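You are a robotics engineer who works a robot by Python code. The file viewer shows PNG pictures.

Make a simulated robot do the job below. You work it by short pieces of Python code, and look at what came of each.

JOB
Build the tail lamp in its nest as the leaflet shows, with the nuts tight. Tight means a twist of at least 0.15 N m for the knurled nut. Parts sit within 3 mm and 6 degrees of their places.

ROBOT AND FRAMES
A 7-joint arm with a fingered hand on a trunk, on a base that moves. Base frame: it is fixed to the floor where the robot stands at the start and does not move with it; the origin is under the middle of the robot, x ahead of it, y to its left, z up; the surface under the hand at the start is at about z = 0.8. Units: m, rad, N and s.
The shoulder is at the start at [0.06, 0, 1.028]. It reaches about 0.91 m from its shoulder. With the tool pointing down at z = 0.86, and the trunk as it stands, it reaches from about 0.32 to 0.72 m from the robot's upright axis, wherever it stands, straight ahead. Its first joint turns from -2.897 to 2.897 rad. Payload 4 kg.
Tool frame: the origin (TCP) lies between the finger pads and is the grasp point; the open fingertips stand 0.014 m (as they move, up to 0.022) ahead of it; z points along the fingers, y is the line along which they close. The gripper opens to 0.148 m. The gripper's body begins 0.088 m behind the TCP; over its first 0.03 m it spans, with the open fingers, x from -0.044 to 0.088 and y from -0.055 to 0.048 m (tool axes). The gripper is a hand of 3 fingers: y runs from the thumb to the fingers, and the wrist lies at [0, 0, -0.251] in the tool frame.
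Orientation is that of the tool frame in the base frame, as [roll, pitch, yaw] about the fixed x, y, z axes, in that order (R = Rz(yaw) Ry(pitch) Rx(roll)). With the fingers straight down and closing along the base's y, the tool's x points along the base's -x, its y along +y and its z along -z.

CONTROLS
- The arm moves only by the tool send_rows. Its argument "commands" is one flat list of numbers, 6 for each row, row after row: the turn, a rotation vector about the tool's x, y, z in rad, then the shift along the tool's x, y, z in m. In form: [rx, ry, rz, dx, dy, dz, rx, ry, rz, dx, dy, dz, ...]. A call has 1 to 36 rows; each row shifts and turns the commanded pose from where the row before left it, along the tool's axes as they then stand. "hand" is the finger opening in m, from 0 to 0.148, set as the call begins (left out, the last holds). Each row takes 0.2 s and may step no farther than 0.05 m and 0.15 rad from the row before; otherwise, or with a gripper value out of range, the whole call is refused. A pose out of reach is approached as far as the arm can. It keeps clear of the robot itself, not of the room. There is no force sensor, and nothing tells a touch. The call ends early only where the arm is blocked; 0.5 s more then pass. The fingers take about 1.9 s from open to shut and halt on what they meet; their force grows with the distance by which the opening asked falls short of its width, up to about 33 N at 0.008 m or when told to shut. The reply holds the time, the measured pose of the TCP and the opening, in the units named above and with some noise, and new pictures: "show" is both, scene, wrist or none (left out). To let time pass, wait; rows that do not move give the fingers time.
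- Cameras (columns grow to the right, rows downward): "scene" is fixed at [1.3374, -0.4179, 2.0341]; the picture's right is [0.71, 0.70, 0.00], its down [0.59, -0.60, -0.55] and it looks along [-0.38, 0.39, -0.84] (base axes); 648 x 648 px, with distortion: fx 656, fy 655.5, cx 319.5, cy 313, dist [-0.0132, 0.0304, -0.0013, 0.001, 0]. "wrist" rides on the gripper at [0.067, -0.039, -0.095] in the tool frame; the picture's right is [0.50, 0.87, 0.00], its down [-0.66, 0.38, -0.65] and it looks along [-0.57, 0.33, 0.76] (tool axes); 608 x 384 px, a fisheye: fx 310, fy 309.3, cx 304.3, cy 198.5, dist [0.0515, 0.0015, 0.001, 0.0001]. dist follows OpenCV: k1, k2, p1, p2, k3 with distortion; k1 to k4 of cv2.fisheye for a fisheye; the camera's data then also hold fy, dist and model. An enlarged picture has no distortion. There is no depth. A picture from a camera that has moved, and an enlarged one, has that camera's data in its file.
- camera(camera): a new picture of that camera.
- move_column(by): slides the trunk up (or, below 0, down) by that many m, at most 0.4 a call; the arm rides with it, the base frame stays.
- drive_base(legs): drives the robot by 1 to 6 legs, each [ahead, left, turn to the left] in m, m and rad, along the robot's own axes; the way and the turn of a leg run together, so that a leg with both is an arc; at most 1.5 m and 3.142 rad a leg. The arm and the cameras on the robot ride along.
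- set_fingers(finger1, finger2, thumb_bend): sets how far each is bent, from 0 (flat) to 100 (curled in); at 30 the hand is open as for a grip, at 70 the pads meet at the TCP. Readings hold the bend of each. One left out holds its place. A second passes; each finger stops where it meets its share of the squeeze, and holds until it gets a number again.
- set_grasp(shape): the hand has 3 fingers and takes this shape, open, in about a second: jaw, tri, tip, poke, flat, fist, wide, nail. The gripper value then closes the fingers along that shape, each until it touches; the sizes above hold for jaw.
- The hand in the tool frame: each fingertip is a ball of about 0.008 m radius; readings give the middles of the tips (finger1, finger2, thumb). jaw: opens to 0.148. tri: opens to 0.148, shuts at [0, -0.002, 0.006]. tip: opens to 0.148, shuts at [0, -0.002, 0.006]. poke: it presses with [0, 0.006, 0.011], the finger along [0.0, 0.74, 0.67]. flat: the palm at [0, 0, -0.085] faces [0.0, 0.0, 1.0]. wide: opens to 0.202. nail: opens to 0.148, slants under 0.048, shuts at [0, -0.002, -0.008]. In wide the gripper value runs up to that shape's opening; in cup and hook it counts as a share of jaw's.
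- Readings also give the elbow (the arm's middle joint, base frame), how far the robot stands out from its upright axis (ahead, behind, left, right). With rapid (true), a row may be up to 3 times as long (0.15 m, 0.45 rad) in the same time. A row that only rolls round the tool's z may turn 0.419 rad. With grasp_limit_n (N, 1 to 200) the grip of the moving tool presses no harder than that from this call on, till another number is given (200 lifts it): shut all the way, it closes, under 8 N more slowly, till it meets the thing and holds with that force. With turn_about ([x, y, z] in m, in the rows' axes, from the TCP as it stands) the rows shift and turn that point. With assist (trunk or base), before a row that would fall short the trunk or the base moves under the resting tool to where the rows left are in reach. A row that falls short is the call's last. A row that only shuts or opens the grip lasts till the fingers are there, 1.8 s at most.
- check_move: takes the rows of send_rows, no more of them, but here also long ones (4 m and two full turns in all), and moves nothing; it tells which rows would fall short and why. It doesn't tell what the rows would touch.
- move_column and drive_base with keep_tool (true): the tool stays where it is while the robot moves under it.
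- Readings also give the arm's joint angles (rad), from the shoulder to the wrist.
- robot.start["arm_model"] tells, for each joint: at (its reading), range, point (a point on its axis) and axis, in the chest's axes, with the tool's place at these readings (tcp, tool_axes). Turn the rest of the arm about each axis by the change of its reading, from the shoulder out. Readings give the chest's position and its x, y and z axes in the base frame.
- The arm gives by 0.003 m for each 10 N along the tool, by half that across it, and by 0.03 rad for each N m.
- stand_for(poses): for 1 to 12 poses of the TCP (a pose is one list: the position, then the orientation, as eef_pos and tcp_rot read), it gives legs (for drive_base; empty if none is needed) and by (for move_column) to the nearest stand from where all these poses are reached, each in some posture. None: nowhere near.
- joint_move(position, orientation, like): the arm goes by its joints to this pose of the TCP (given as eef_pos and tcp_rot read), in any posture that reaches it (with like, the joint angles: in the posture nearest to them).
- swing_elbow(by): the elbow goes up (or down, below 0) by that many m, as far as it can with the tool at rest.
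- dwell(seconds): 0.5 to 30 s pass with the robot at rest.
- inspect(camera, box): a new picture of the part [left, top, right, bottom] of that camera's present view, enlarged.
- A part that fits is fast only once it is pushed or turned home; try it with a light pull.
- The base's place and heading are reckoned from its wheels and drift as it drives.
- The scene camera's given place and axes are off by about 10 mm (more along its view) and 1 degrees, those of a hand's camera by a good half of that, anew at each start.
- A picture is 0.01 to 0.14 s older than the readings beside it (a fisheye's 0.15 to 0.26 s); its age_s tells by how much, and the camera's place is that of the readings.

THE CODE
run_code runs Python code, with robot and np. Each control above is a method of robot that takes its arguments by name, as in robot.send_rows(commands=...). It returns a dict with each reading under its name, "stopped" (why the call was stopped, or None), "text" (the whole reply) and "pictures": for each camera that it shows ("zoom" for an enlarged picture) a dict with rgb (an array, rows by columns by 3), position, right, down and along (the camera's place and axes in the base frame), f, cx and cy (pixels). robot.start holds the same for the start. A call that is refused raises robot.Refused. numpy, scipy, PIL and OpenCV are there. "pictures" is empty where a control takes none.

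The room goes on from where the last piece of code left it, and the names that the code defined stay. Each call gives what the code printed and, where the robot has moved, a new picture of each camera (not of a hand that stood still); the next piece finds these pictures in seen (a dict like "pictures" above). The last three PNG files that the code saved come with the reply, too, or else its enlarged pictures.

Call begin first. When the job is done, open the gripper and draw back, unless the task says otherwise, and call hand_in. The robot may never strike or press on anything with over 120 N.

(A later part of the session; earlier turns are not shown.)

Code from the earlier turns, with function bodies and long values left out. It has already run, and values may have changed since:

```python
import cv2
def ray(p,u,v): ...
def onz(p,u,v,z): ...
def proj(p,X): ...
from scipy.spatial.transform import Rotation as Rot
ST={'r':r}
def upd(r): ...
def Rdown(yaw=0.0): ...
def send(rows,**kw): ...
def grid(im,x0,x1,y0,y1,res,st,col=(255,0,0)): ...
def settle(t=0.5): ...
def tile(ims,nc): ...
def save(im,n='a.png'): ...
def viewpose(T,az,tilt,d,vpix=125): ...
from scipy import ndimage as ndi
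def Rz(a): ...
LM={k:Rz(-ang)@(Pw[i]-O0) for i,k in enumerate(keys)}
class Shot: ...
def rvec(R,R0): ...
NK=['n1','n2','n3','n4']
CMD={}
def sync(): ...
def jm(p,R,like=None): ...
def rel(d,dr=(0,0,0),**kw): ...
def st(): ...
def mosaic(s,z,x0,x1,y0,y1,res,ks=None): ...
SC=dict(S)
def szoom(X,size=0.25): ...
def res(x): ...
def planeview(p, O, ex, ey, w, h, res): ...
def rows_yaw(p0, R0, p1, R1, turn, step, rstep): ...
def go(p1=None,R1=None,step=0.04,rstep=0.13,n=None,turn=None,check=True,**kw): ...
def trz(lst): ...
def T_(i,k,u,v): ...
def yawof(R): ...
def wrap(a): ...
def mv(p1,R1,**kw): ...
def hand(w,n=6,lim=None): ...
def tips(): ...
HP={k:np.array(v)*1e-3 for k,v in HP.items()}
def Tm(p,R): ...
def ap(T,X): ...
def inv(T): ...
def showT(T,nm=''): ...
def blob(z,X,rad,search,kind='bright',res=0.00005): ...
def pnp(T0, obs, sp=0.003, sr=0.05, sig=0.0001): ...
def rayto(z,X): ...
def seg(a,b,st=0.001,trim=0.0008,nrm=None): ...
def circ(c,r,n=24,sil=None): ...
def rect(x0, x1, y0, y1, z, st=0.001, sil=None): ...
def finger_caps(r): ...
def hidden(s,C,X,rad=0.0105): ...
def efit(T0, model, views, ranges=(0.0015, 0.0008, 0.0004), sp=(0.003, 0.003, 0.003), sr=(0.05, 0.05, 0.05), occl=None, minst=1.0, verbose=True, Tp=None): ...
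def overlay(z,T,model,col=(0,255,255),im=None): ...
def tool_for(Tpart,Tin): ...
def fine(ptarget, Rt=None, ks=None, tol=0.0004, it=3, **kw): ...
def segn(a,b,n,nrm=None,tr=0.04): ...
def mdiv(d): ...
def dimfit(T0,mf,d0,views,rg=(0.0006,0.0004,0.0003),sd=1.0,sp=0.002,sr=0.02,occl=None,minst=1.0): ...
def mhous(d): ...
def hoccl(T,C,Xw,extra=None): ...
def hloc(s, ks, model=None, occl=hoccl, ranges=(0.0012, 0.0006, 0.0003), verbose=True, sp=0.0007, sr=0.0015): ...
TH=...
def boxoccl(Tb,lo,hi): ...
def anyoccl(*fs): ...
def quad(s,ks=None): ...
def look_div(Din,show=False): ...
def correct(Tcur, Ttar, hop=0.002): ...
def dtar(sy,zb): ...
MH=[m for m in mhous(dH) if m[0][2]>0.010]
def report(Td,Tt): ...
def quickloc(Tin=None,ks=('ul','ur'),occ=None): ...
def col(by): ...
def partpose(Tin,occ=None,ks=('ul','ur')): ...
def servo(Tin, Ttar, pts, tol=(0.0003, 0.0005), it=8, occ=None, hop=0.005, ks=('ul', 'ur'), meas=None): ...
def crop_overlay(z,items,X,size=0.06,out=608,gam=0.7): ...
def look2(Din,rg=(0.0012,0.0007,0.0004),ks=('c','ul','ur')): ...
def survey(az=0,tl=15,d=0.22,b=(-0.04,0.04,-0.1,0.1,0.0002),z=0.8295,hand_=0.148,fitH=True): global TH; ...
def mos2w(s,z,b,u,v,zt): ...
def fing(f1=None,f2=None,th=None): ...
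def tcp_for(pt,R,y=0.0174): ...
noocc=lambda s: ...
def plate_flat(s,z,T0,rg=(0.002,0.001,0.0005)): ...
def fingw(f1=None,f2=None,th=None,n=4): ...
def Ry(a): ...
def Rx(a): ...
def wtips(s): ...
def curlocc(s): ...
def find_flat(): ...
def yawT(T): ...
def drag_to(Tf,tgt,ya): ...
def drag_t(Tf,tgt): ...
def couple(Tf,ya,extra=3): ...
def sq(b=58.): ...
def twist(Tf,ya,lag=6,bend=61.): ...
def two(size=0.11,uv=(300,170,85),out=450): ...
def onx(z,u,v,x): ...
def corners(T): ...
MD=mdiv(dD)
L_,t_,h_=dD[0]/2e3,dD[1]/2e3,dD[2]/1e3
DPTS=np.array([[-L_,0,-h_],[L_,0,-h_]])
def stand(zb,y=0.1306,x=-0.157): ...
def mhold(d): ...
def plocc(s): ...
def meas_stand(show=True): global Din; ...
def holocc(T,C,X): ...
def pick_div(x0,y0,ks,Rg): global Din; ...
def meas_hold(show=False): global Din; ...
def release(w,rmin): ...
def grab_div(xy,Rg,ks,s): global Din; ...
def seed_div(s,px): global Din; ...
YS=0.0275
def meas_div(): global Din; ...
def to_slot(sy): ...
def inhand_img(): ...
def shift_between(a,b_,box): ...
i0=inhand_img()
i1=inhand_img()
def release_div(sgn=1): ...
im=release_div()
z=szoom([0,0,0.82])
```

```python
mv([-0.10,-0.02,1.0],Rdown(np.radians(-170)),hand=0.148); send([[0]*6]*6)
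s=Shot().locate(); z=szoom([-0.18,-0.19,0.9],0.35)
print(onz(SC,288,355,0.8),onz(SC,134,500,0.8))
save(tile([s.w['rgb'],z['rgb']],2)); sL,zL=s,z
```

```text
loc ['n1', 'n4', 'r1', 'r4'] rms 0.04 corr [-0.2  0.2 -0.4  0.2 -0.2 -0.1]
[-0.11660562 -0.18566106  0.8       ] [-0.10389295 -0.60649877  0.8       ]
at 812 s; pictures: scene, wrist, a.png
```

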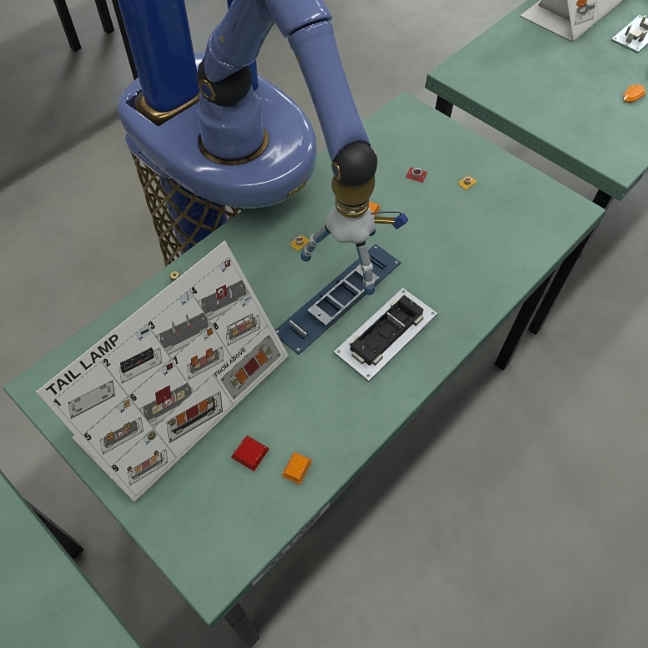

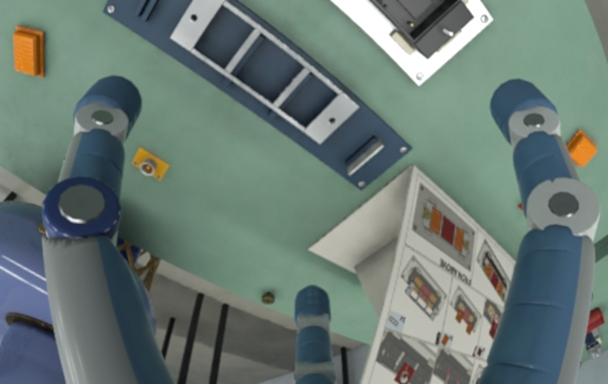

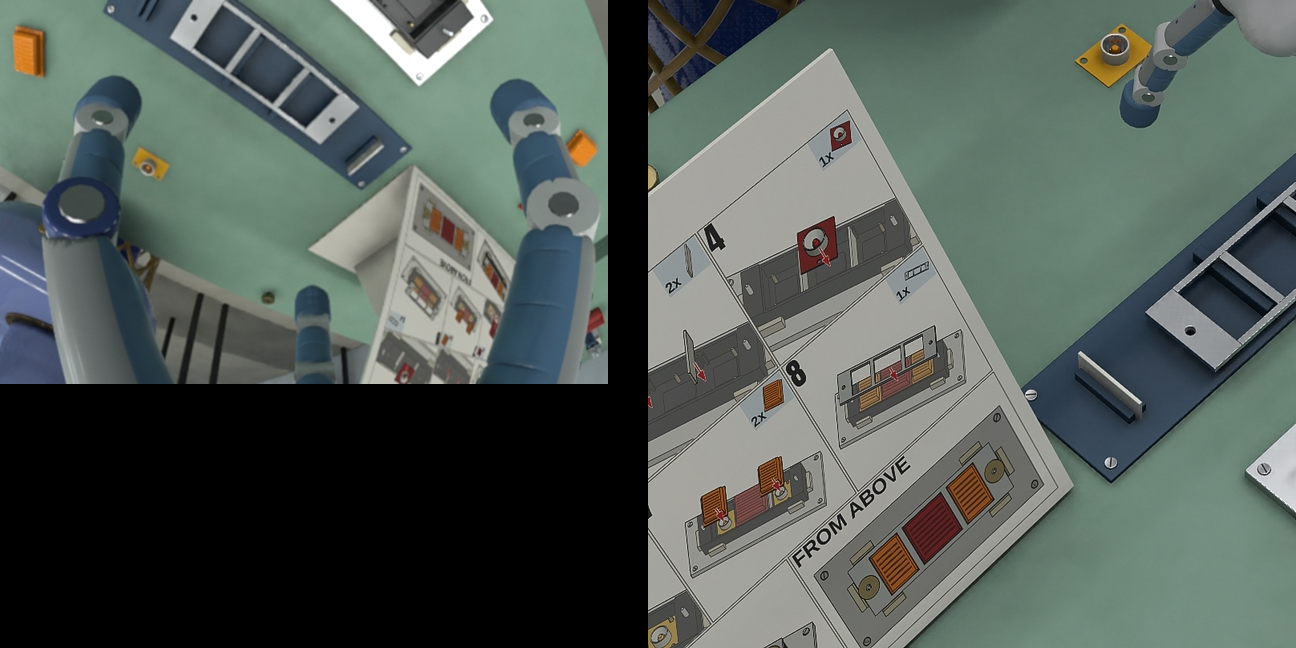

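```python
o,d1=ray(sL.w,412,170); _,d2=ray(sL.w,362,383); n=np.cross(d1,d2)
for uv in [(183,48),(425,487)]:
    o2,d=ray(zL,*uv); print(o2+d*((o-o2)@n)/(d@n))
print(onz(sL.w,308,248,0.802))
Rg=Rdown(np.pi)
go([-0.1404,-0.1105,0.90],Rg,hand=0.026); send([[0]*6]*8)
go([-0.1404,-0.1335,0.853],step=0.015); st(); print(ST['r']['elbow'])
s=Shot().locate(['r1','r4']); z=s.zoom('d',[-0.1404,-0.1305,0.815],0.075)
Td=efit(Tm([-0.1404,-0.1305,0.8217],np.eye(3)),MD,[(s,z)],ranges=(0.001,0.0005,0.0003),sp=(0.003,0.002,0.0002),sr=(0.02,0.005,0.03),occl=holocc); showT(Td,'div')
save(cv2.resize(overlay(z,Td,MD),(350,350),interpolation=cv2.INTER_AREA))
```

```text
[-0.26324715 -0.19281815  1.06703377]
[-0.11312932 -0.18761152  0.80295981]
[-0.30344951 -0.19188835  0.802     ]
t 816.0 p [-142.9 -135.3  851.3] err [-2.5 -1.8 -1.7] [6. 0. 8.] w 0.0264 q [0.248, 0.749, -0.243, 1.946, 0.361, 0.492, 0.794] chest 1.1491
[0.6357, 0.1977, 1.3728]
loc ['r1', 'r4'] rms 0.02 corr [-0.7 -0.2 -0.1 -0.   0.3  0.4]
efit n 63 med 0.016 sd [ 0.08  0.07  0.2  11.14  4.9   2.3 ]
div p [-140.33 -130.55  821.72] rpy [-0.96 -0.03  0.06]
at 816 s; pictures: scene, wrist, a.png
```

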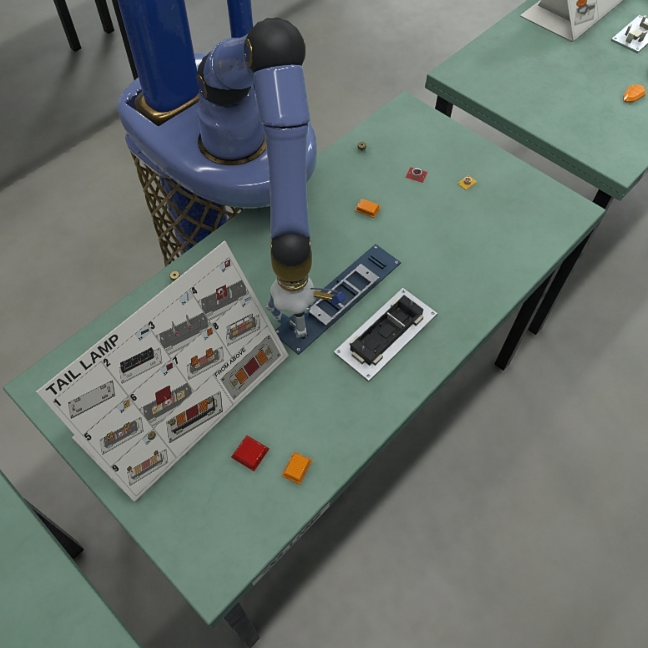

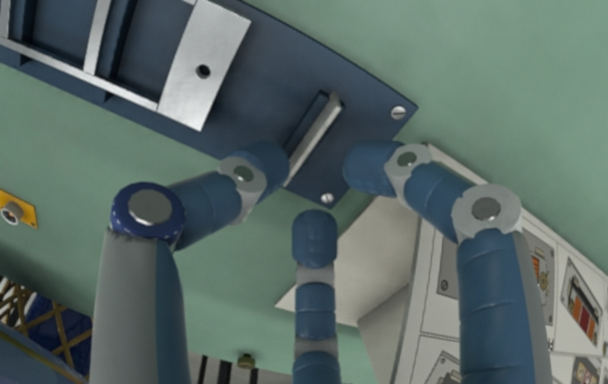

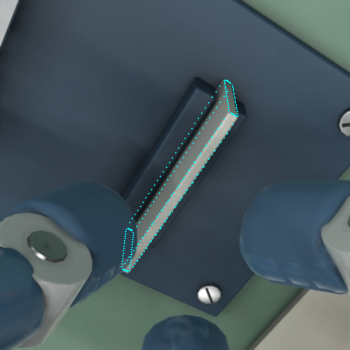

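```python
def escore(T,model,s,z):
    X=np.array([m[0] for m in model]); Nn=np.array([m[2] if m[2] is not None else np.zeros(3) for m in model]); Xw=ap(T,X); C=z['position']
    ok=(((Nn@T[:3,:3].T)*(C-Xw)).sum(1)>=0)&~hidden(s,C,Xw)
    if '_g' not in z:
        g=cv2.GaussianBlur(np.sqrt(z['rgb'].astype(np.float32))*16,(0,0),1.5); z['_g']=np.minimum(np.sqrt((np.gradient(g,axis=0)**2+np.gradient(g,axis=1)**2).sum(2)),8)
    uv=proj(z,Xw[ok]); return ndi.map_coordinates(z['_g'],[uv[:,1],uv[:,0]],order=1).mean()
def multifit(T0,model,s,z,sp=(0.001,0.001,0.001),sr=(0.05,0.03,0.06),N=1500,top=5,**kw):
    rng=np.random.default_rng(0); C=[]
    for i in range(N):
        T=Tm(T0[:3,3]+rng.normal(size=3)*sp,Rot.from_rotvec(rng.normal(size=3)*sr).as_matrix()@T0[:3,:3]); C.append((escore(T,model,s,z),i,T))
    C.sort(key=lambda c:-c[0]); R=[]
    for c in C[:top]:
        T=efit(c[2],model,[(s,z)],ranges=(0.0008,0.0005,0.0003),sp=tuple(np.array(sp)*1.5),sr=tuple(np.array(sr)*1.5),verbose=False,Tp=T0,**kw); R.append((escore(T,model,s,z),T))
    R.sort(key=lambda c:-c[0]); print('scores',[round(float(r[0]),2) for r in R]); return R[0][1]
pd=np.r_[Td[:2,3],0.8230]+0.003*Rg[:,1]; rel(pd+[0,0,0.012]-s.p,dr=rvec(Rg,s.R),step=0.01)
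s=Shot().locate(['r1','r4'],verbose=False); e=pd-s.p; print(e*1e3); rel(e,step=0.004)
hand(0.003,7,lim=15); rel([0,0,0.022],step=0.005); rel([0.02,0.04,0.03],step=0.02); tips(); settle(1.5)
s=Shot(); z=s.zuv('c',310,180,70)
Din0=Tm([-0.0003,-0.0035,0.0003],Rot.from_euler('xyz',[-178.5,-1,176],degrees=True).as_matrix())
Td=multifit(Tm(s.p,s.R)@Din0,MD,s,z); Din=inv(Tm(s.p,s.R))@Td; showT(Din); save(overlay(z,Td,MD))
```

```text
[ -0.69649603  -0.71922751 -12.64107114]
w 0.0105 [71.0, 70.0, 67.0] r [ 9.5  9.4 10.3] z [3.  4.1 4.3]
w 0.01 [72.0, 71.0, 68.0] r [6.4 6.8 8.8] z [3.5 2.7 4.2]
scores [6.79, 6.77, 6.77, 6.77, 6.77]
 p [-0.2  -2.74  0.59] rpy [-177.93   -0.09 -179.91]
at 825 s; pictures: scene, wrist, a.png
```

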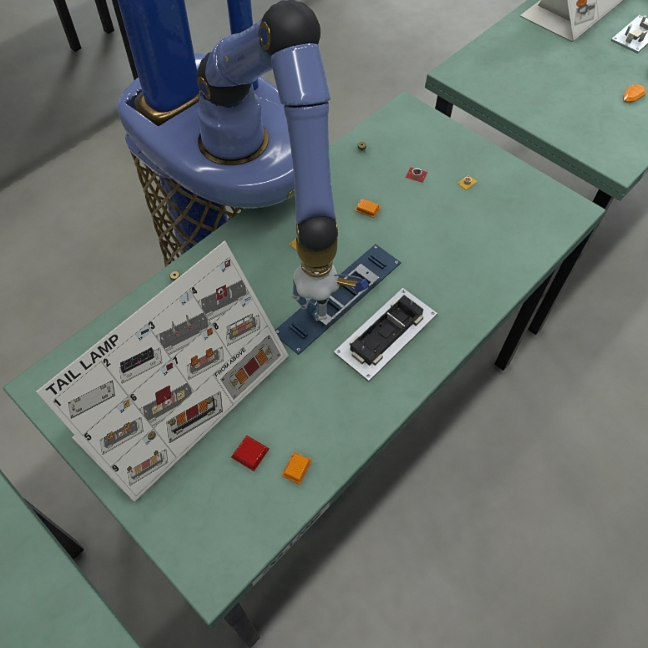

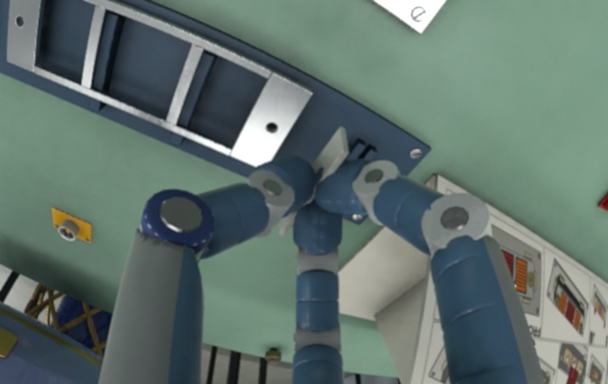

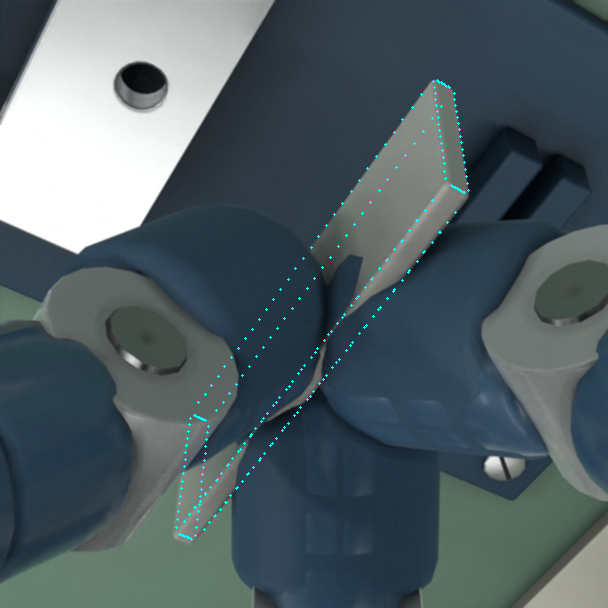

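```python
def dtar(sy,zb): return TH@Tm([0,sy*YS,zb+h_],Rz(0 if sy>0 else np.pi))
DIVS=[1]
def hocc2(): return anyoccl(hoccl,*[boxoccl(dtar(k,0.003),(-26,-2,-20),(26,2,0.8)) for k in DIVS])
def meas_div(show=True):
    global Din
    s=Shot(); ks=['c','ul','ur']; quad(s,ks); Td=Tm(s.p,s.R)@Din
    Td=efit(Td,MD,[(s,s.z['c'])],ranges=(0.0008,0.0005,0.0003),sp=(0.0005,)*3,sr=(0.03,)*3,verbose=False,occl=lambda T,C,X:hoccl(TH,C,X)); Din=inv(Tm(s.p,s.R))@Td
    hloc(s,ks,occl=anyoccl(hocc2(),boxoccl(Td,(-27,-3,-22),(27,3,2))),verbose=False); Td=Tm(s.p,s.R)@Din
    if show: save(tile([crop_overlay(szoom(Td[:3,3]),[(Td,MD),(TH,MH)],ap(Td,[0,0,-0.01]),0.07,out=500),crop_overlay(s.z['c'],[(Td,MD),(TH,MH)],ap(Td,[0,0,-0.006]),0.06,out=500)],2))
    return s,Td
go(*tool_for(dtar(-1,0.06),Din),step=0.03); go(*tool_for(dtar(-1,0.034),Din),step=0.015); col(-0.007)
s,Td,ok=servo(Din,dtar(-1,0.025),DPTS,tol=(0.0003,0.0006),meas=meas_div); print(ok); showT(Din)
```

```text
OFF [-3.7 -0.3 -2.4] [-2.  1.  7.] None
0 e [[-2.99, -0.74, -0.48], [-2.99, -1.07, -0.25]] [-0.3  0.3  0.4]
OFF [-3.7 -1.4 -2.3] [-6.  4.  6.] None
1 e [[0.42, -0.74, 0.11], [0.42, -0.7, 0.12]] [ 0.1  0.  -0. ]
OFF [-3.3 -0.4 -2.6] [ 2. -2.  4.] None
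2 e [[-0.4, 0.24, -0.52], [-0.4, 0.22, -0.5]] [0.2 0.  0. ]
OFF [-3.9 -0.1 -2.3] [ 2. -2.  4.] None
3 e [[-0.01, 0.07, 0.22], [-0.01, 0.09, 0.22]] [ 0.1 -0.  -0. ]
True
 p [-0.14 -2.64  0.74] rpy [-177.7     0.28 -179.85]
at 834 s; pictures: scene, wrist, a.png
```

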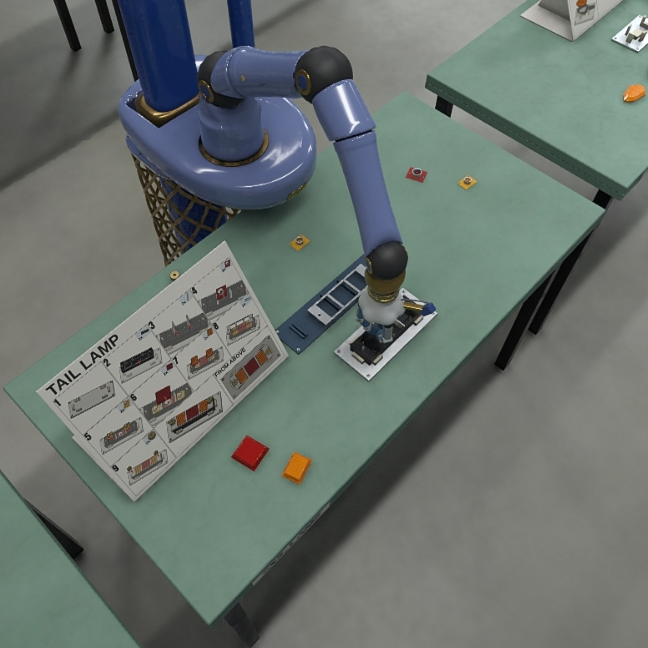

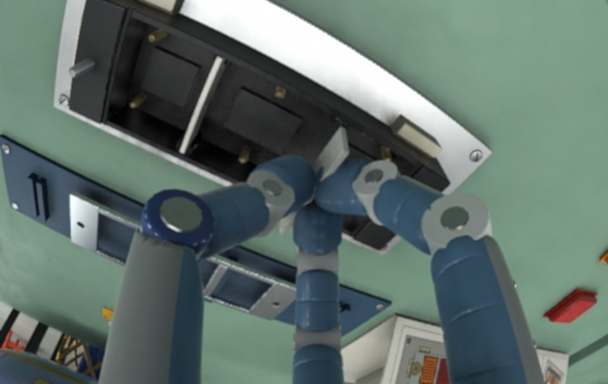

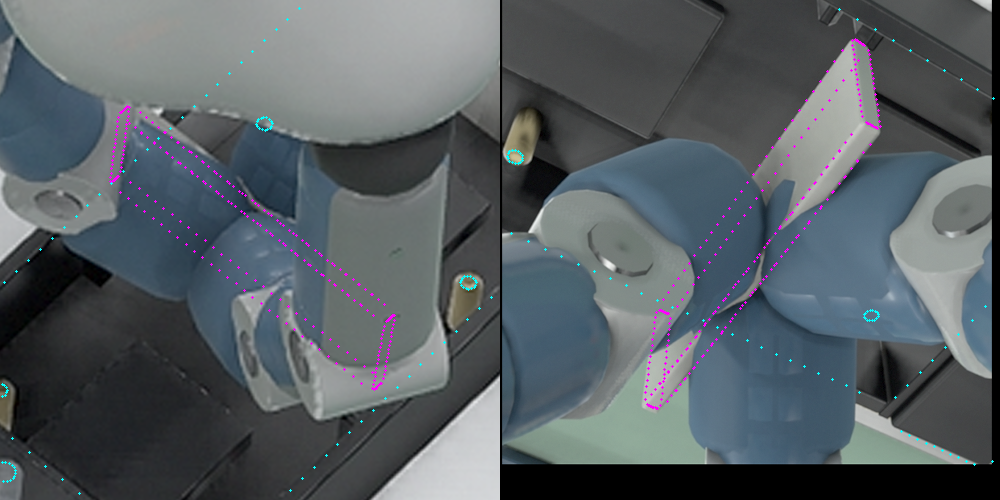

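```python
CMD['p']=CMD['p']+[-0.0036,-0.0004,-0.0024]
i0=inhand_img(); box=(425,150,480,205); okk=True
for f in [lambda:col(-0.004),lambda:col(-0.003),lambda:rel([0,0,-0.005],step=0.0017),lambda:rel([0,0,-0.0065],step=0.002)]:
    f(); sh=shift_between(i0,inhand_img(),box); print(sh)
    if max(abs(sh[0]),abs(sh[1]))>8: okk=False; break
s,Td=meas_div(); showT(inv(TH)@Td); st()
```

```text
(np.int64(0), np.int64(0), 0.97)
(np.int64(0), np.int64(0), 0.97)
(np.int64(0), np.int64(-1), 0.98)
(np.int64(0), np.int64(6), 0.88)
 p [  0.15 -27.44  25.28] rpy [ -0.02  -0.3  179.7 ]
t 840.5 p [  0.5 -29.6 833.8] err [0.7 0.4 0.6] [ 2. -2.  4.] w 0.01 q [-0.009, 0.967, -0.26, 1.475, 0.377, 0.754, 1.127] chest 1.1372
at 840 s; pictures: scene, wrist, a.png
```

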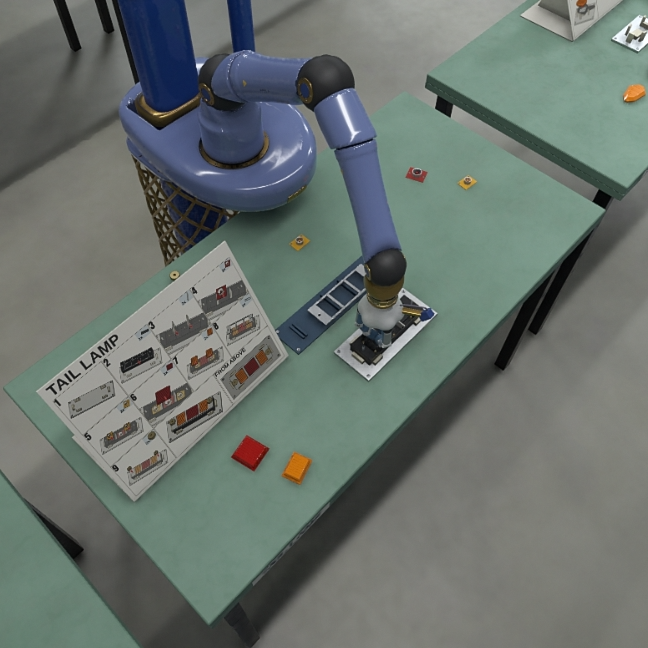

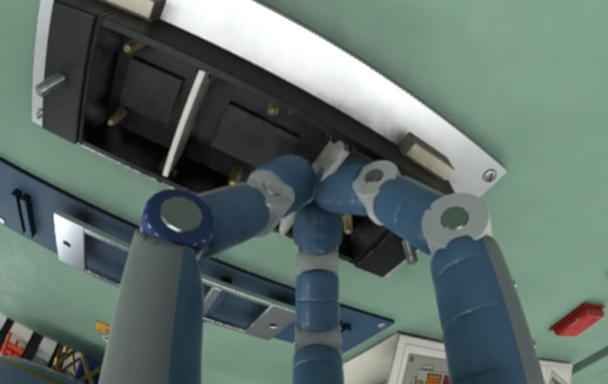

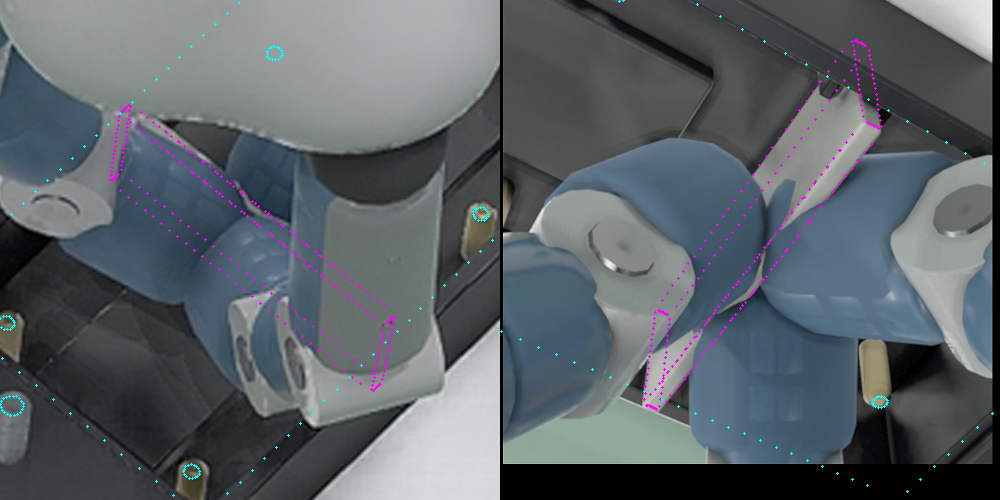

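```python
rel([0,0,-0.0015]); im=release_div(-1); DIVS=[1,-1]
upd(robot.set_grasp(shape='jaw'))
def survey(az=0,tl=15,d=0.22,b=(-0.035,0.035,-0.095,0.095,0.0002),z=0.8295,hand_=0.148,occ=None,model=None):
    global TH
    mv(*viewpose((0,0,0.815),az,tl,d,vpix=120),hand=hand_); send([[0]*6]*4)
    s=Shot().locate(NK)
    for i,y in enumerate([-0.06,0,0.06]): s.zoom('h%d'%i,[0,y,0.82],0.08)
    TH=efit(TH,model or MH,[(s,s.z['h%d'%i]) for i in range(3)],ranges=(0.001,0.0005,0.0003),sp=(0.002,0.002,0.00002),sr=(0.0002,0.0002,0.02),occl=occ or hocc2()); showT(TH,'housing')
    save(grid((255*(mosaic(s,z,*b)/255.)**0.75).astype(np.uint8),*b,0.01)); return s
s=survey()
z2=szoom([0,0,0.82]); z2['wr']=False
for k in DIVS:
    T1=efit(dtar(k,0.003),MD,[(s,s.z['h1']),(s,s.z['h2' if k>0 else 'h0']),(None,z2)],ranges=(0.001,0.0005,0.0003),occl=lambda T,C,X:hoccl(TH,C,X),verbose=False); showT(inv(TH)@T1,'divider top')
```

```text
[72.0, 72.0, 61.0] [[7.0, 0.4, 1.9], [-5.0, 0.8, 2.2], [0.2, -23.8, 6.1]]
[68.0, 68.0, 61.0] [[10.0, 5.8, 5.4], [-9.7, 6.3, 4.7], [0.2, -23.8, 6.1]]
w 0.0164 [68.0, 68.0, 61.0] r [12.2 11.  23.8] z [5.5 4.7 6.1]
loc ['n1', 'n2', 'n3', 'n4'] rms 0.05 corr [ 1.5 -0.3 -0.9 -0.6  0.2  0.4]
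efit n 356 med 0.021 sd [0.02 0.02 0.02 0.2  0.2  0.38]
housing p [  0.36   0.5  807.49] rpy [-0.    0.    0.01]
divider top p [ 0.33 27.47 22.08] rpy [-0.15 -0.43 -0.13]
divider top p [  0.28 -27.84  22.02] rpy [ -0.28   0.37 179.97]
at 856 s; pictures: scene, wrist, a.png
```

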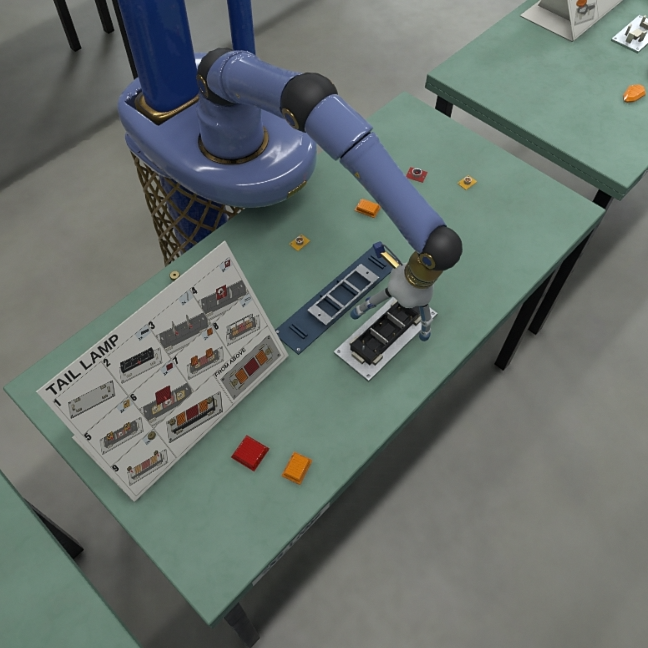

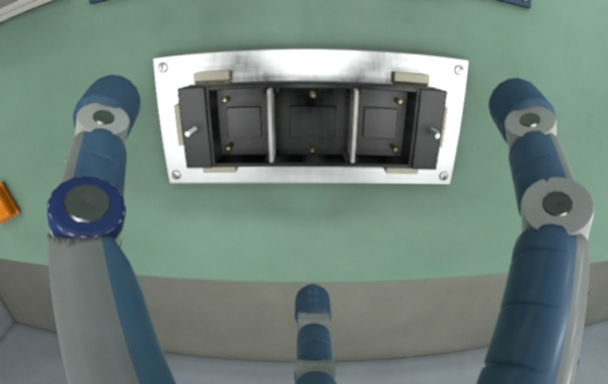

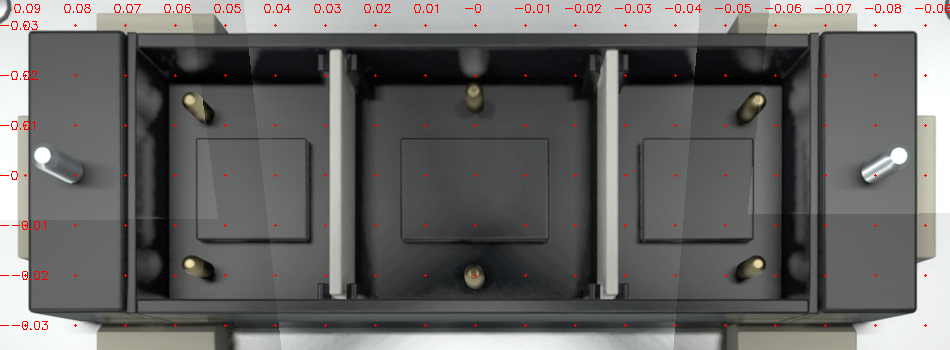

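```python
def mboard(d,holes):
    a,b_,t,hr,cr,ci,ch=d[:7]
    M=rect(-a,a,-b_,b_,0,sil=-1,st=0.0015)[:0]
    for sx in [-1,1]:
        M+=segn((sx*a,-b_,0),(sx*a,b_,0),24,(-sx,0,0))+segn((-a,sx*b_,0),(a,sx*b_,0),24,(0,-sx,0))
        M+=segn((sx*a,-b_,0),(sx*a,b_,0),12,(sx,0,0))+segn((-a,sx*b_,0),(a,sx*b_,0),12,(0,sx,0))
        M+=segn((sx*a,-b_,-t),(sx*a,b_,-t),12,(sx,0,0))+segn((-a,sx*b_,-t),(a,sx*b_,-t),12,(0,sx,0))
        M+=circ((sx*d[7],d[8] if holes else 0,0),hr,24)
    M+=circ((0,0,ch),cr,40,sil=-1)+circ((0,0,ch),ci,40)+circ((0,0,0),cr,40,sil=1)
    return M
def cupocc(cr,ch):
    def f(T,C,Xw):
        Ti=inv(T); c=ap(Ti,C); X=ap(Ti,Xw); out=np.zeros(len(X),bool)
        for k in np.linspace(0.1,1,6):
            Q=X+(c-X)*((ch*1e-3*k-X[:,2])/(c[2]-X[:,2]))[:,None]; out|=np.hypot(Q[:,0],Q[:,1])<cr*1e-3-0.0002
        return out&(X[:,2]<0.001)
    return f
Rg=Rdown(np.radians(21.2)); cB=np.array([-0.2545,0.415,0.801])
go(CMD['p']+[0,0,0.05]); mv(cB+[0,0,0.12],Rg,hand=0.05); jm(cB+[0,0,0.10],Rg,like=ST['r']['joint angles']); go(cB+[0,0,0.055]); st()
s=Shot(); z=s.zoom('b',cB,0.075); z2=szoom(cB); z2['wr']=False
dR=[23,20,1.5,2.4,12,10.7,10,19.05,0]
Tb=multifit(Tm(cB,Rz(np.radians(21.2))),mboard(dR,False),s,z,sp=(0.001,0.001,0.0002),sr=(0.002,0.002,0.02),N=400,occl=cupocc(12,10))
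Tb,dR=dimfit(Tb,lambda d:mboard(d,False),dR,[(s,z)],rg=(0.0008,0.0005,0.0003),sd=np.array([1,1,0.5,0.5,1,1,1,0.03,0.01]),sp=np.array([0.001,0.001,0.001]),sr=np.array([0.002,0.002,0.02]),occl=cupocc(12,10)); showT(Tb); MR=mboard(dR,False)
save(tile([overlay(z,Tb,MR),crop_overlay(z2,[(Tb,MR)],cB,0.075)],2))
```

```text
t 861.4 p [-254.2  415.9  856.8] err [0.3 0.9 0.8] [-3. -0.  3.] w 0.0506 q [-0.63, 0.808, 0.4, 1.857, -0.536, 0.585, -0.592] chest 1.1509
scores [7.37, 7.37, 7.36, 7.35, 7.35]
dimfit n 211 d [23.45 20.05  0.4   2.39 12.05 10.64 10.28 19.05  0.  ] sd [0.07 0.06 0.2  0.03 0.04 0.05 0.1  0.03 0.01]
 p [-254.38  414.97  801.27] rpy [-0.21 -0.13 21.01]
at 862 s; pictures: scene, wrist, a.png
```

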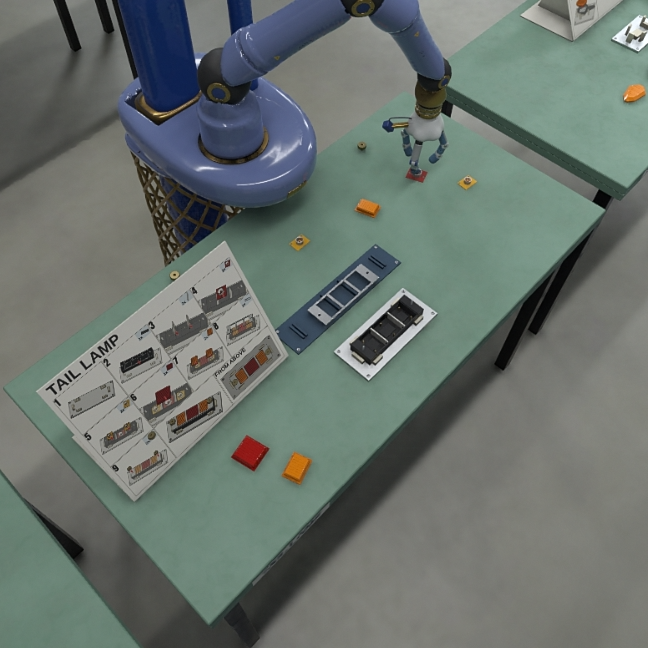

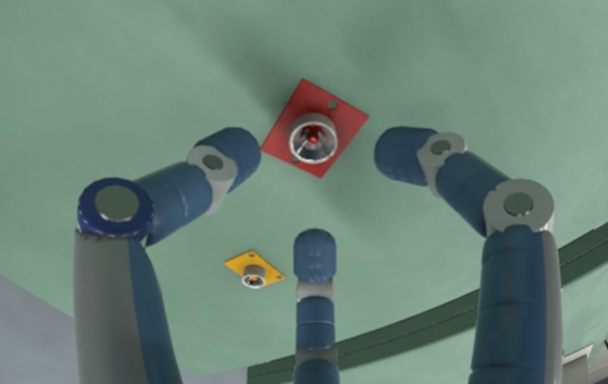

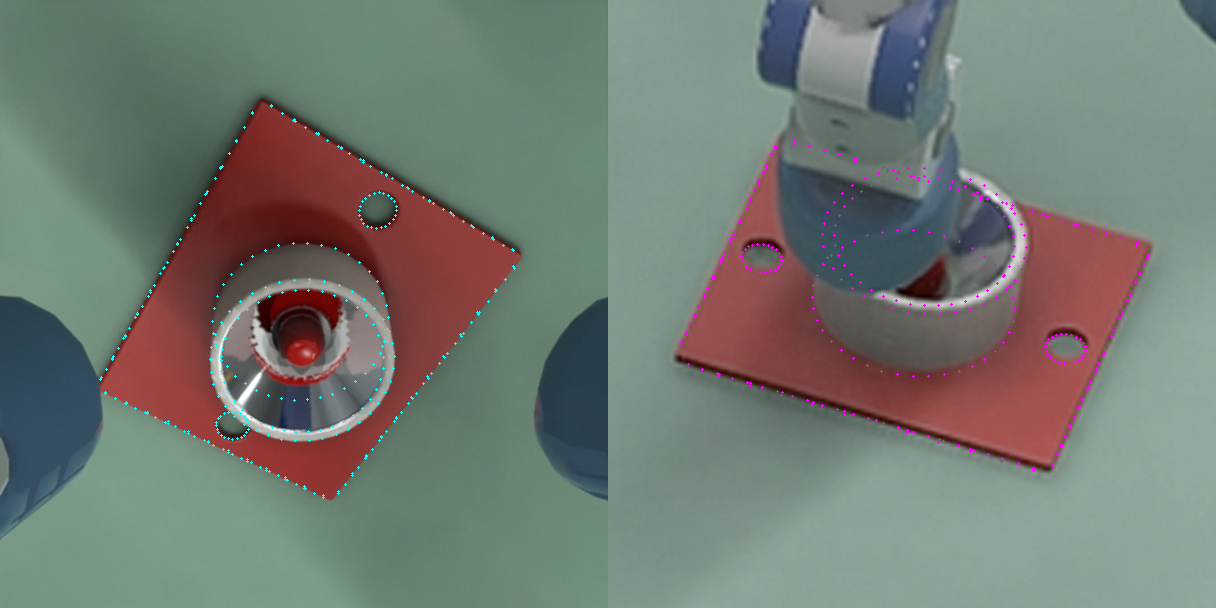

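```python
dR[2]=1.3; MR=mboard(dR,False)
def part_in_hand(Tin,model,occl,rg=(0.001,0.0006,0.0003),multi=False,box=(313,190,90),sp=0.0007,sr=0.02,s=None):
    s=s or Shot(); z=s.zuv('b',*box); T0=Tm(s.p,s.R)@Tin
    if multi: T=multifit(T0,model,s,z,sp=(0.001,0.001,0.0015),sr=(0.04,0.04,0.03),N=800,occl=occl)
    else: T=efit(T0,model,[(s,z)],ranges=rg,sp=(sp,)*3,sr=(sr,)*3,occl=occl,verbose=False)
    return s,inv(Tm(s.p,s.R))@T,z,T
def grab_cup(Tb,model,cr,ch,s,Rg,dz=0.001,lim=5):
    pg=Tb[:3,3]+[0,0,ch*1e-3+dz+0.006]
    rel(pg+[0,0,0.012]-s.p,dr=rvec(Rg,s.R),step=0.012,hand=2*cr*1e-3+0.013); send([[0]*6]*3)
    s,Tin,z,T=part_in_hand(inv(Tm(CMD['p'],CMD['R']))@Tb if False else inv(Tm(pg+[0,0,0.012],Rg))@Tb,model,cupocc(cr,ch),rg=(0.0015,0.0008,0.0004),sp=0.0015,sr=0.01,box=(313,165,90)); showT(Tin,'before')
    e=T[:3,3]+[0,0,ch*1e-3+dz+0.006]-s.p; rel(e,step=0.004)
    s,Tin,z,T=part_in_hand(inv(Tm(s.p+e,s.R))@T,model,cupocc(cr,ch),rg=(0.0015,0.0008,0.0004),sp=0.0015,sr=0.01); showT(Tin,'down')
    hand(0.0,8,lim=lim); send([[0]*6]*4); s,Tin,z,T=part_in_hand(Tin,model,cupocc(cr,ch),multi=True); showT(Tin,'shut')
    rel([0,0,0.012],step=0.003); settle(1.0); tips(); s,Tin,z,T=part_in_hand(Tin,model,cupocc(cr,ch),multi=True); showT(Tin,'lifted')
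    save(tile([overlay(z,T,model),crop_overlay(szoom(T[:3,3]),[(T,model)],T[:3,3],0.075)],2)); return Tin
Bin=grab_cup(Tb,MR,12.05,10.3,s,Rdown(yawT(Tb)))
```

```text
before p [ 0.17  0.01 29.77] rpy [ 179.62    0.19 -179.9 ]
down p [ 0.32  0.64 17.05] rpy [ 179.67    0.31 -179.87]
w 0.0214 [65.0, 64.0, 64.0] r [16.5 18.1 19.1] z [5.8 5.7 6.2]
scores [7.33, 7.33, 7.32, 7.31, 7.17]
shut p [-1.2  -0.77 16.65] rpy [-179.77    0.55 -179.24]
w 0.0203 [65.0, 64.0, 64.0] r [17.3 19.3 19.1] z [5.7 5.7 6.2]
scores [6.96, 6.95, 6.94, 6.94, 6.93]
lifted p [-0.94 -1.09 16.86] rpy [ 179.38    0.37 -179.91]
at 873 s; pictures: scene, wrist, a.png
```

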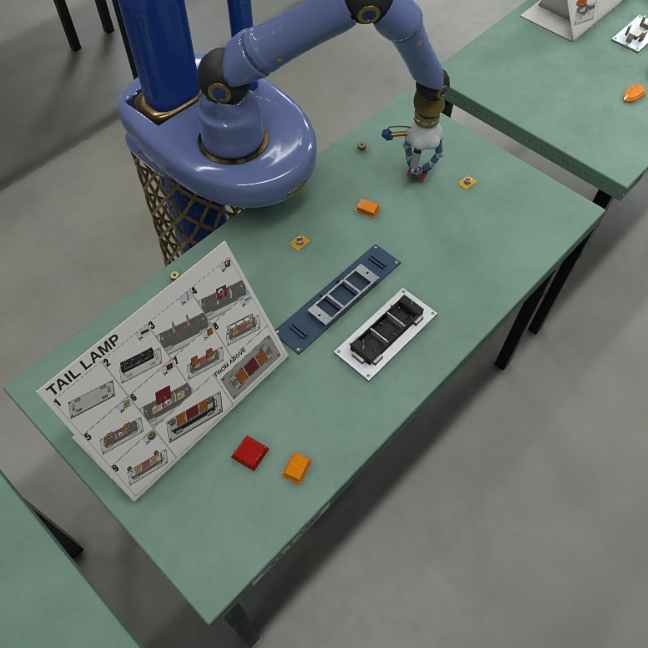

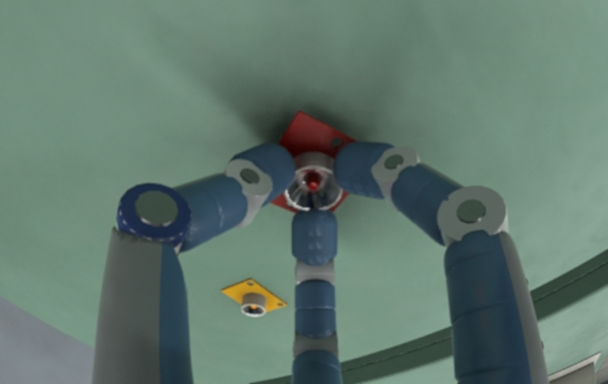

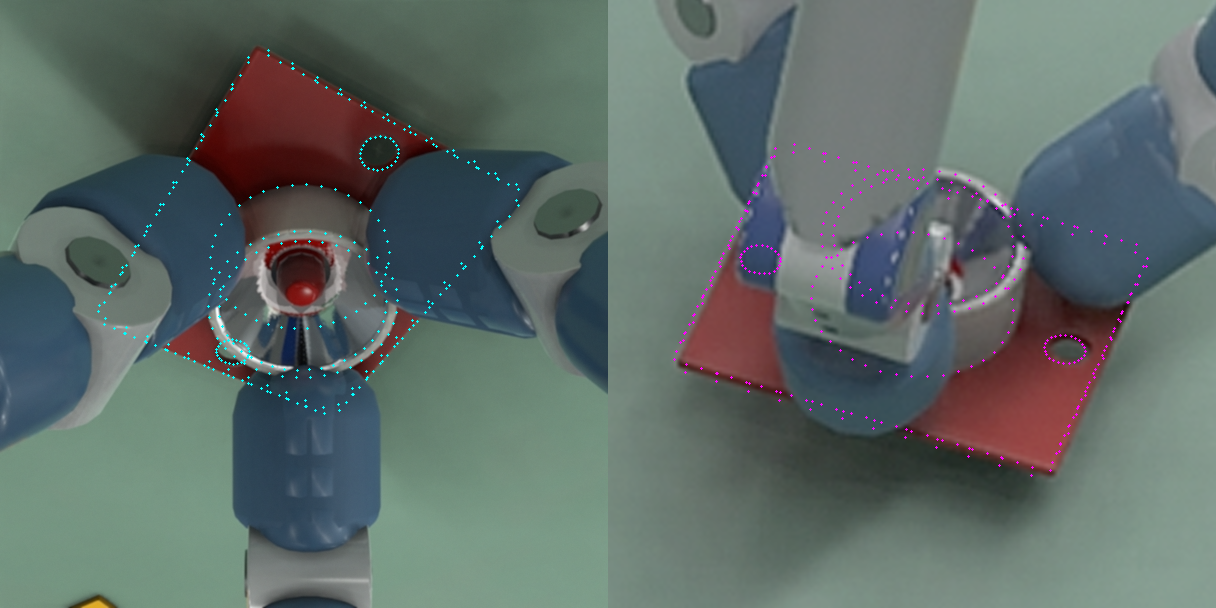

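```python
BD=dict(model=MR,occ=cupocc(12.05,10.3),box=(-24.5,-21,24.5,21))
def meas_board(show=True):
    global Bin
    s=Shot(); s,Bin,z,T=part_in_hand(Bin,BD['model'],anyoccl(BD['occ'],lambda T,C,X:hocc2()(TH,C,X)),s=s,sp=0.0003,sr=0.01,rg=(0.0007,0.0004,0.0003)); quad(s,['ul','ur']); bx=BD['box']
    ks=['ul','ur','b']
    for k in ['s1','s2']:
        X=ap(TH,HP[k])
        if s.visible(X,15) and not hidden(s,s.w['position'],X[None])[0]: s.zoom(k,X); ks.append(k)
    hloc(s,ks,occl=anyoccl(hocc2(),boxoccl(T,(bx[0],bx[1],-2.5),(bx[2],bx[3],1)),boxoccl(T,(-12,-12,0),(12,12,11))),verbose=False); T=Tm(s.p,s.R)@Bin
    if show: save(tile([overlay(z,TH,MH,(255,255,0),im=overlay(z,T,BD['model'])),crop_overlay(szoom(T[:3,3]),[(T,BD['model']),(TH,MH)],T[:3,3],0.085)],2))
    return s,T
def btar(y,zb,yaw=0): return TH@Tm([0,y,zb+0.0013],Rz(yaw))
RP=np.array([[-0.01905,0,0],[0.01905,0,0]])
rel([0,0,0.04],step=0.01); go(*tool_for(btar(0,0.06),Bin),step=0.025); go(*tool_for(btar(0,0.028),Bin),step=0.012); col(-0.007); tips()
s,Tb,ok=servo(Bin,btar(0,0.0185),RP,tol=(0.0004,0.0004),meas=meas_board,hop=0.004); print(ok); showT(Bin); print(wtips(s).round(1).tolist())
```

```text
w 0.0208 [65.0, 64.0, 64.0] r [15.8 19.3 18.3] z [6.1 5.7 4.7]
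0 e [[0.1, 0.4, 1.16], [0.1, 0.07, 1.42]] [-0.2 -0.4 -0.5]
1 e [[-0.03, 0.49, -0.27], [-0.03, -0.12, -0.03]] [ 0.3 -0.4 -0.9]
2 e [[0.39, 0.54, 0.14], [0.39, 0.11, -0.18]] [ 0.4  0.5 -0.6]
3 e [[0.55, 0.58, 0.44], [0.55, 0.3, 0.11]] [ 0.7  0.5 -0.4]
4 e [[1.0, 0.27, 0.07], [1.0, 0.14, -0.22]] [ 0.2  0.4 -0.2]
5 e [[-0.1, 0.41, 0.54], [-0.1, 0.17, -0.18]] [ 0.3  1.1 -0.4]
6 e [[-0.31, -0.71, -0.13], [-0.32, -0.27, -0.01]] [ 0.2 -0.2  0.7]
7 e [[1.72, -0.31, -0.57], [1.72, 0.05, -0.67]] [-0.   0.2  0.5]
False
 p [-1.15 -0.76 17.04] rpy [ 179.83   -0.23 -178.3 ]
[[-14.2, 7.9, 837.7], [16.9, 10.7, 837.7], [1.5, -16.7, 838.4]]
at 893 s; pictures: scene, wrist, a.png
```

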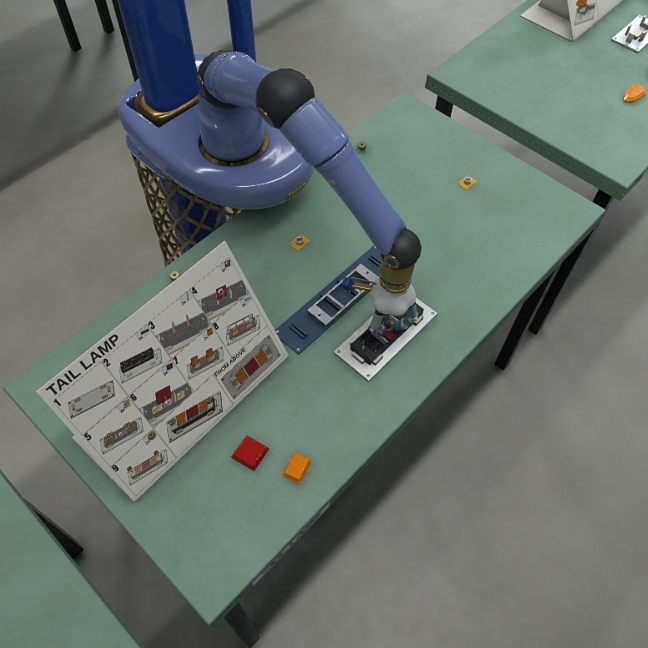

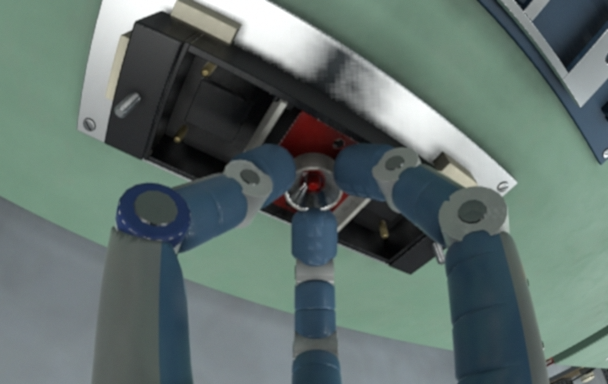

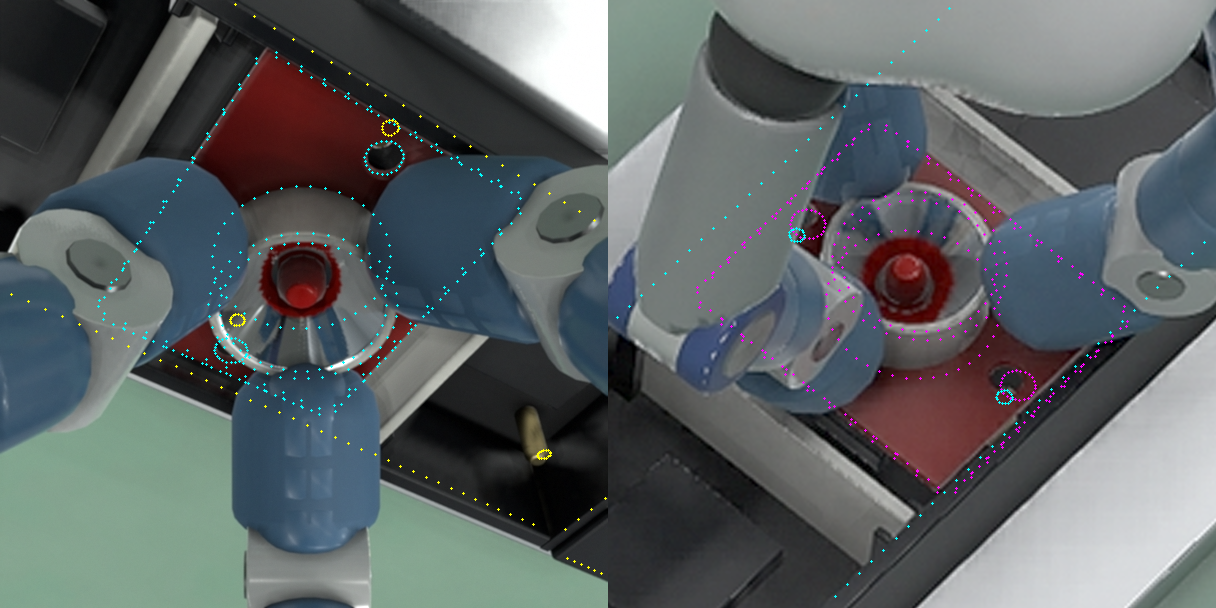

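```python
def xf(T,M): return [(ap(T,m[0]),T[:3,:3]@m[1],None if m[2] is None else T[:3,:3]@m[2]) for m in M]
def screws_model(): return sum([xf(inv(TH),circ(LM[k]*1e3,4.0,28)) for k in NK],[])
def hloc2(s,model,occl,ks,verbose=True):
    # coarse by the nest screws, fine by edges
    s.locate(NK,search=0.003,verbose=False); n=len(s.obs)
    ks=list(ks)+[k for k in NK if k in s.z]
    hloc(s,ks,model=model+screws_model(),occl=anyoccl(occl,lambda T,C,X:boxoccl(TH,(-28,-88,0),(28,88,23))(T,C,X)&(X[:,2]<0.81)),verbose=False,ranges=(0.0007,0.0004,0.0003) if n else (0.0015,0.0007,0.0004,0.0003),sp=0.0004 if n else 0.0008)
    if verbose: print('  screws',[o[0] for o in s.obs],'corr',((s.p-s.p0)*1e3).round(1),end=' ')
    return s
def meas_board(show=True):
    global Bin
    s=Shot(); s,Bin,z,T=part_in_hand(Bin,BD['model'],anyoccl(BD['occ'],lambda T,C,X:hocc2()(TH,C,X)),s=s,sp=0.0003,sr=0.01,rg=(0.0007,0.0004,0.0003)); quad(s,['ul','lr']); bx=BD['box']
    hloc2(s,MH,anyoccl(hocc2(),boxoccl(T,(bx[0],bx[1],-2.5),(bx[2],bx[3],1)),boxoccl(T,(-12,-12,0),(12,12,11)),*BD.get('more',[])),['ul','lr','b']); T=Tm(s.p,s.R)@Bin
    if show: save(tile([overlay(z,TH,MH,(255,255,0),im=overlay(z,T,BD['model'])),crop_overlay(szoom(T[:3,3]),[(T,BD['model']),(TH,MH)],T[:3,3],0.085)],2))
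    return s,T
s,Tb,ok=servo(Bin,btar(0,0.0185),RP,tol=(0.0005,0.0005),meas=meas_board,hop=0.004,it=5); print(ok); showT(Bin); print(wtips(s).round(1).tolist())
```

```text
screws ['n2', 'n4'] corr [-1.1 -0.6 -0.5] 0 e [[-0.21, -0.0, -0.28], [-0.21, -0.18, -0.35]] [-0.2  0.1 -0.3]
True
 p [-1.08 -0.79 16.97] rpy [ 179.65   -0.2  -177.94]
[[-16.0, 8.1, 837.9], [15.1, 10.6, 837.9], [-0.5, -16.7, 838.6]]
at 893 s; pictures: scene, wrist, a.png
```

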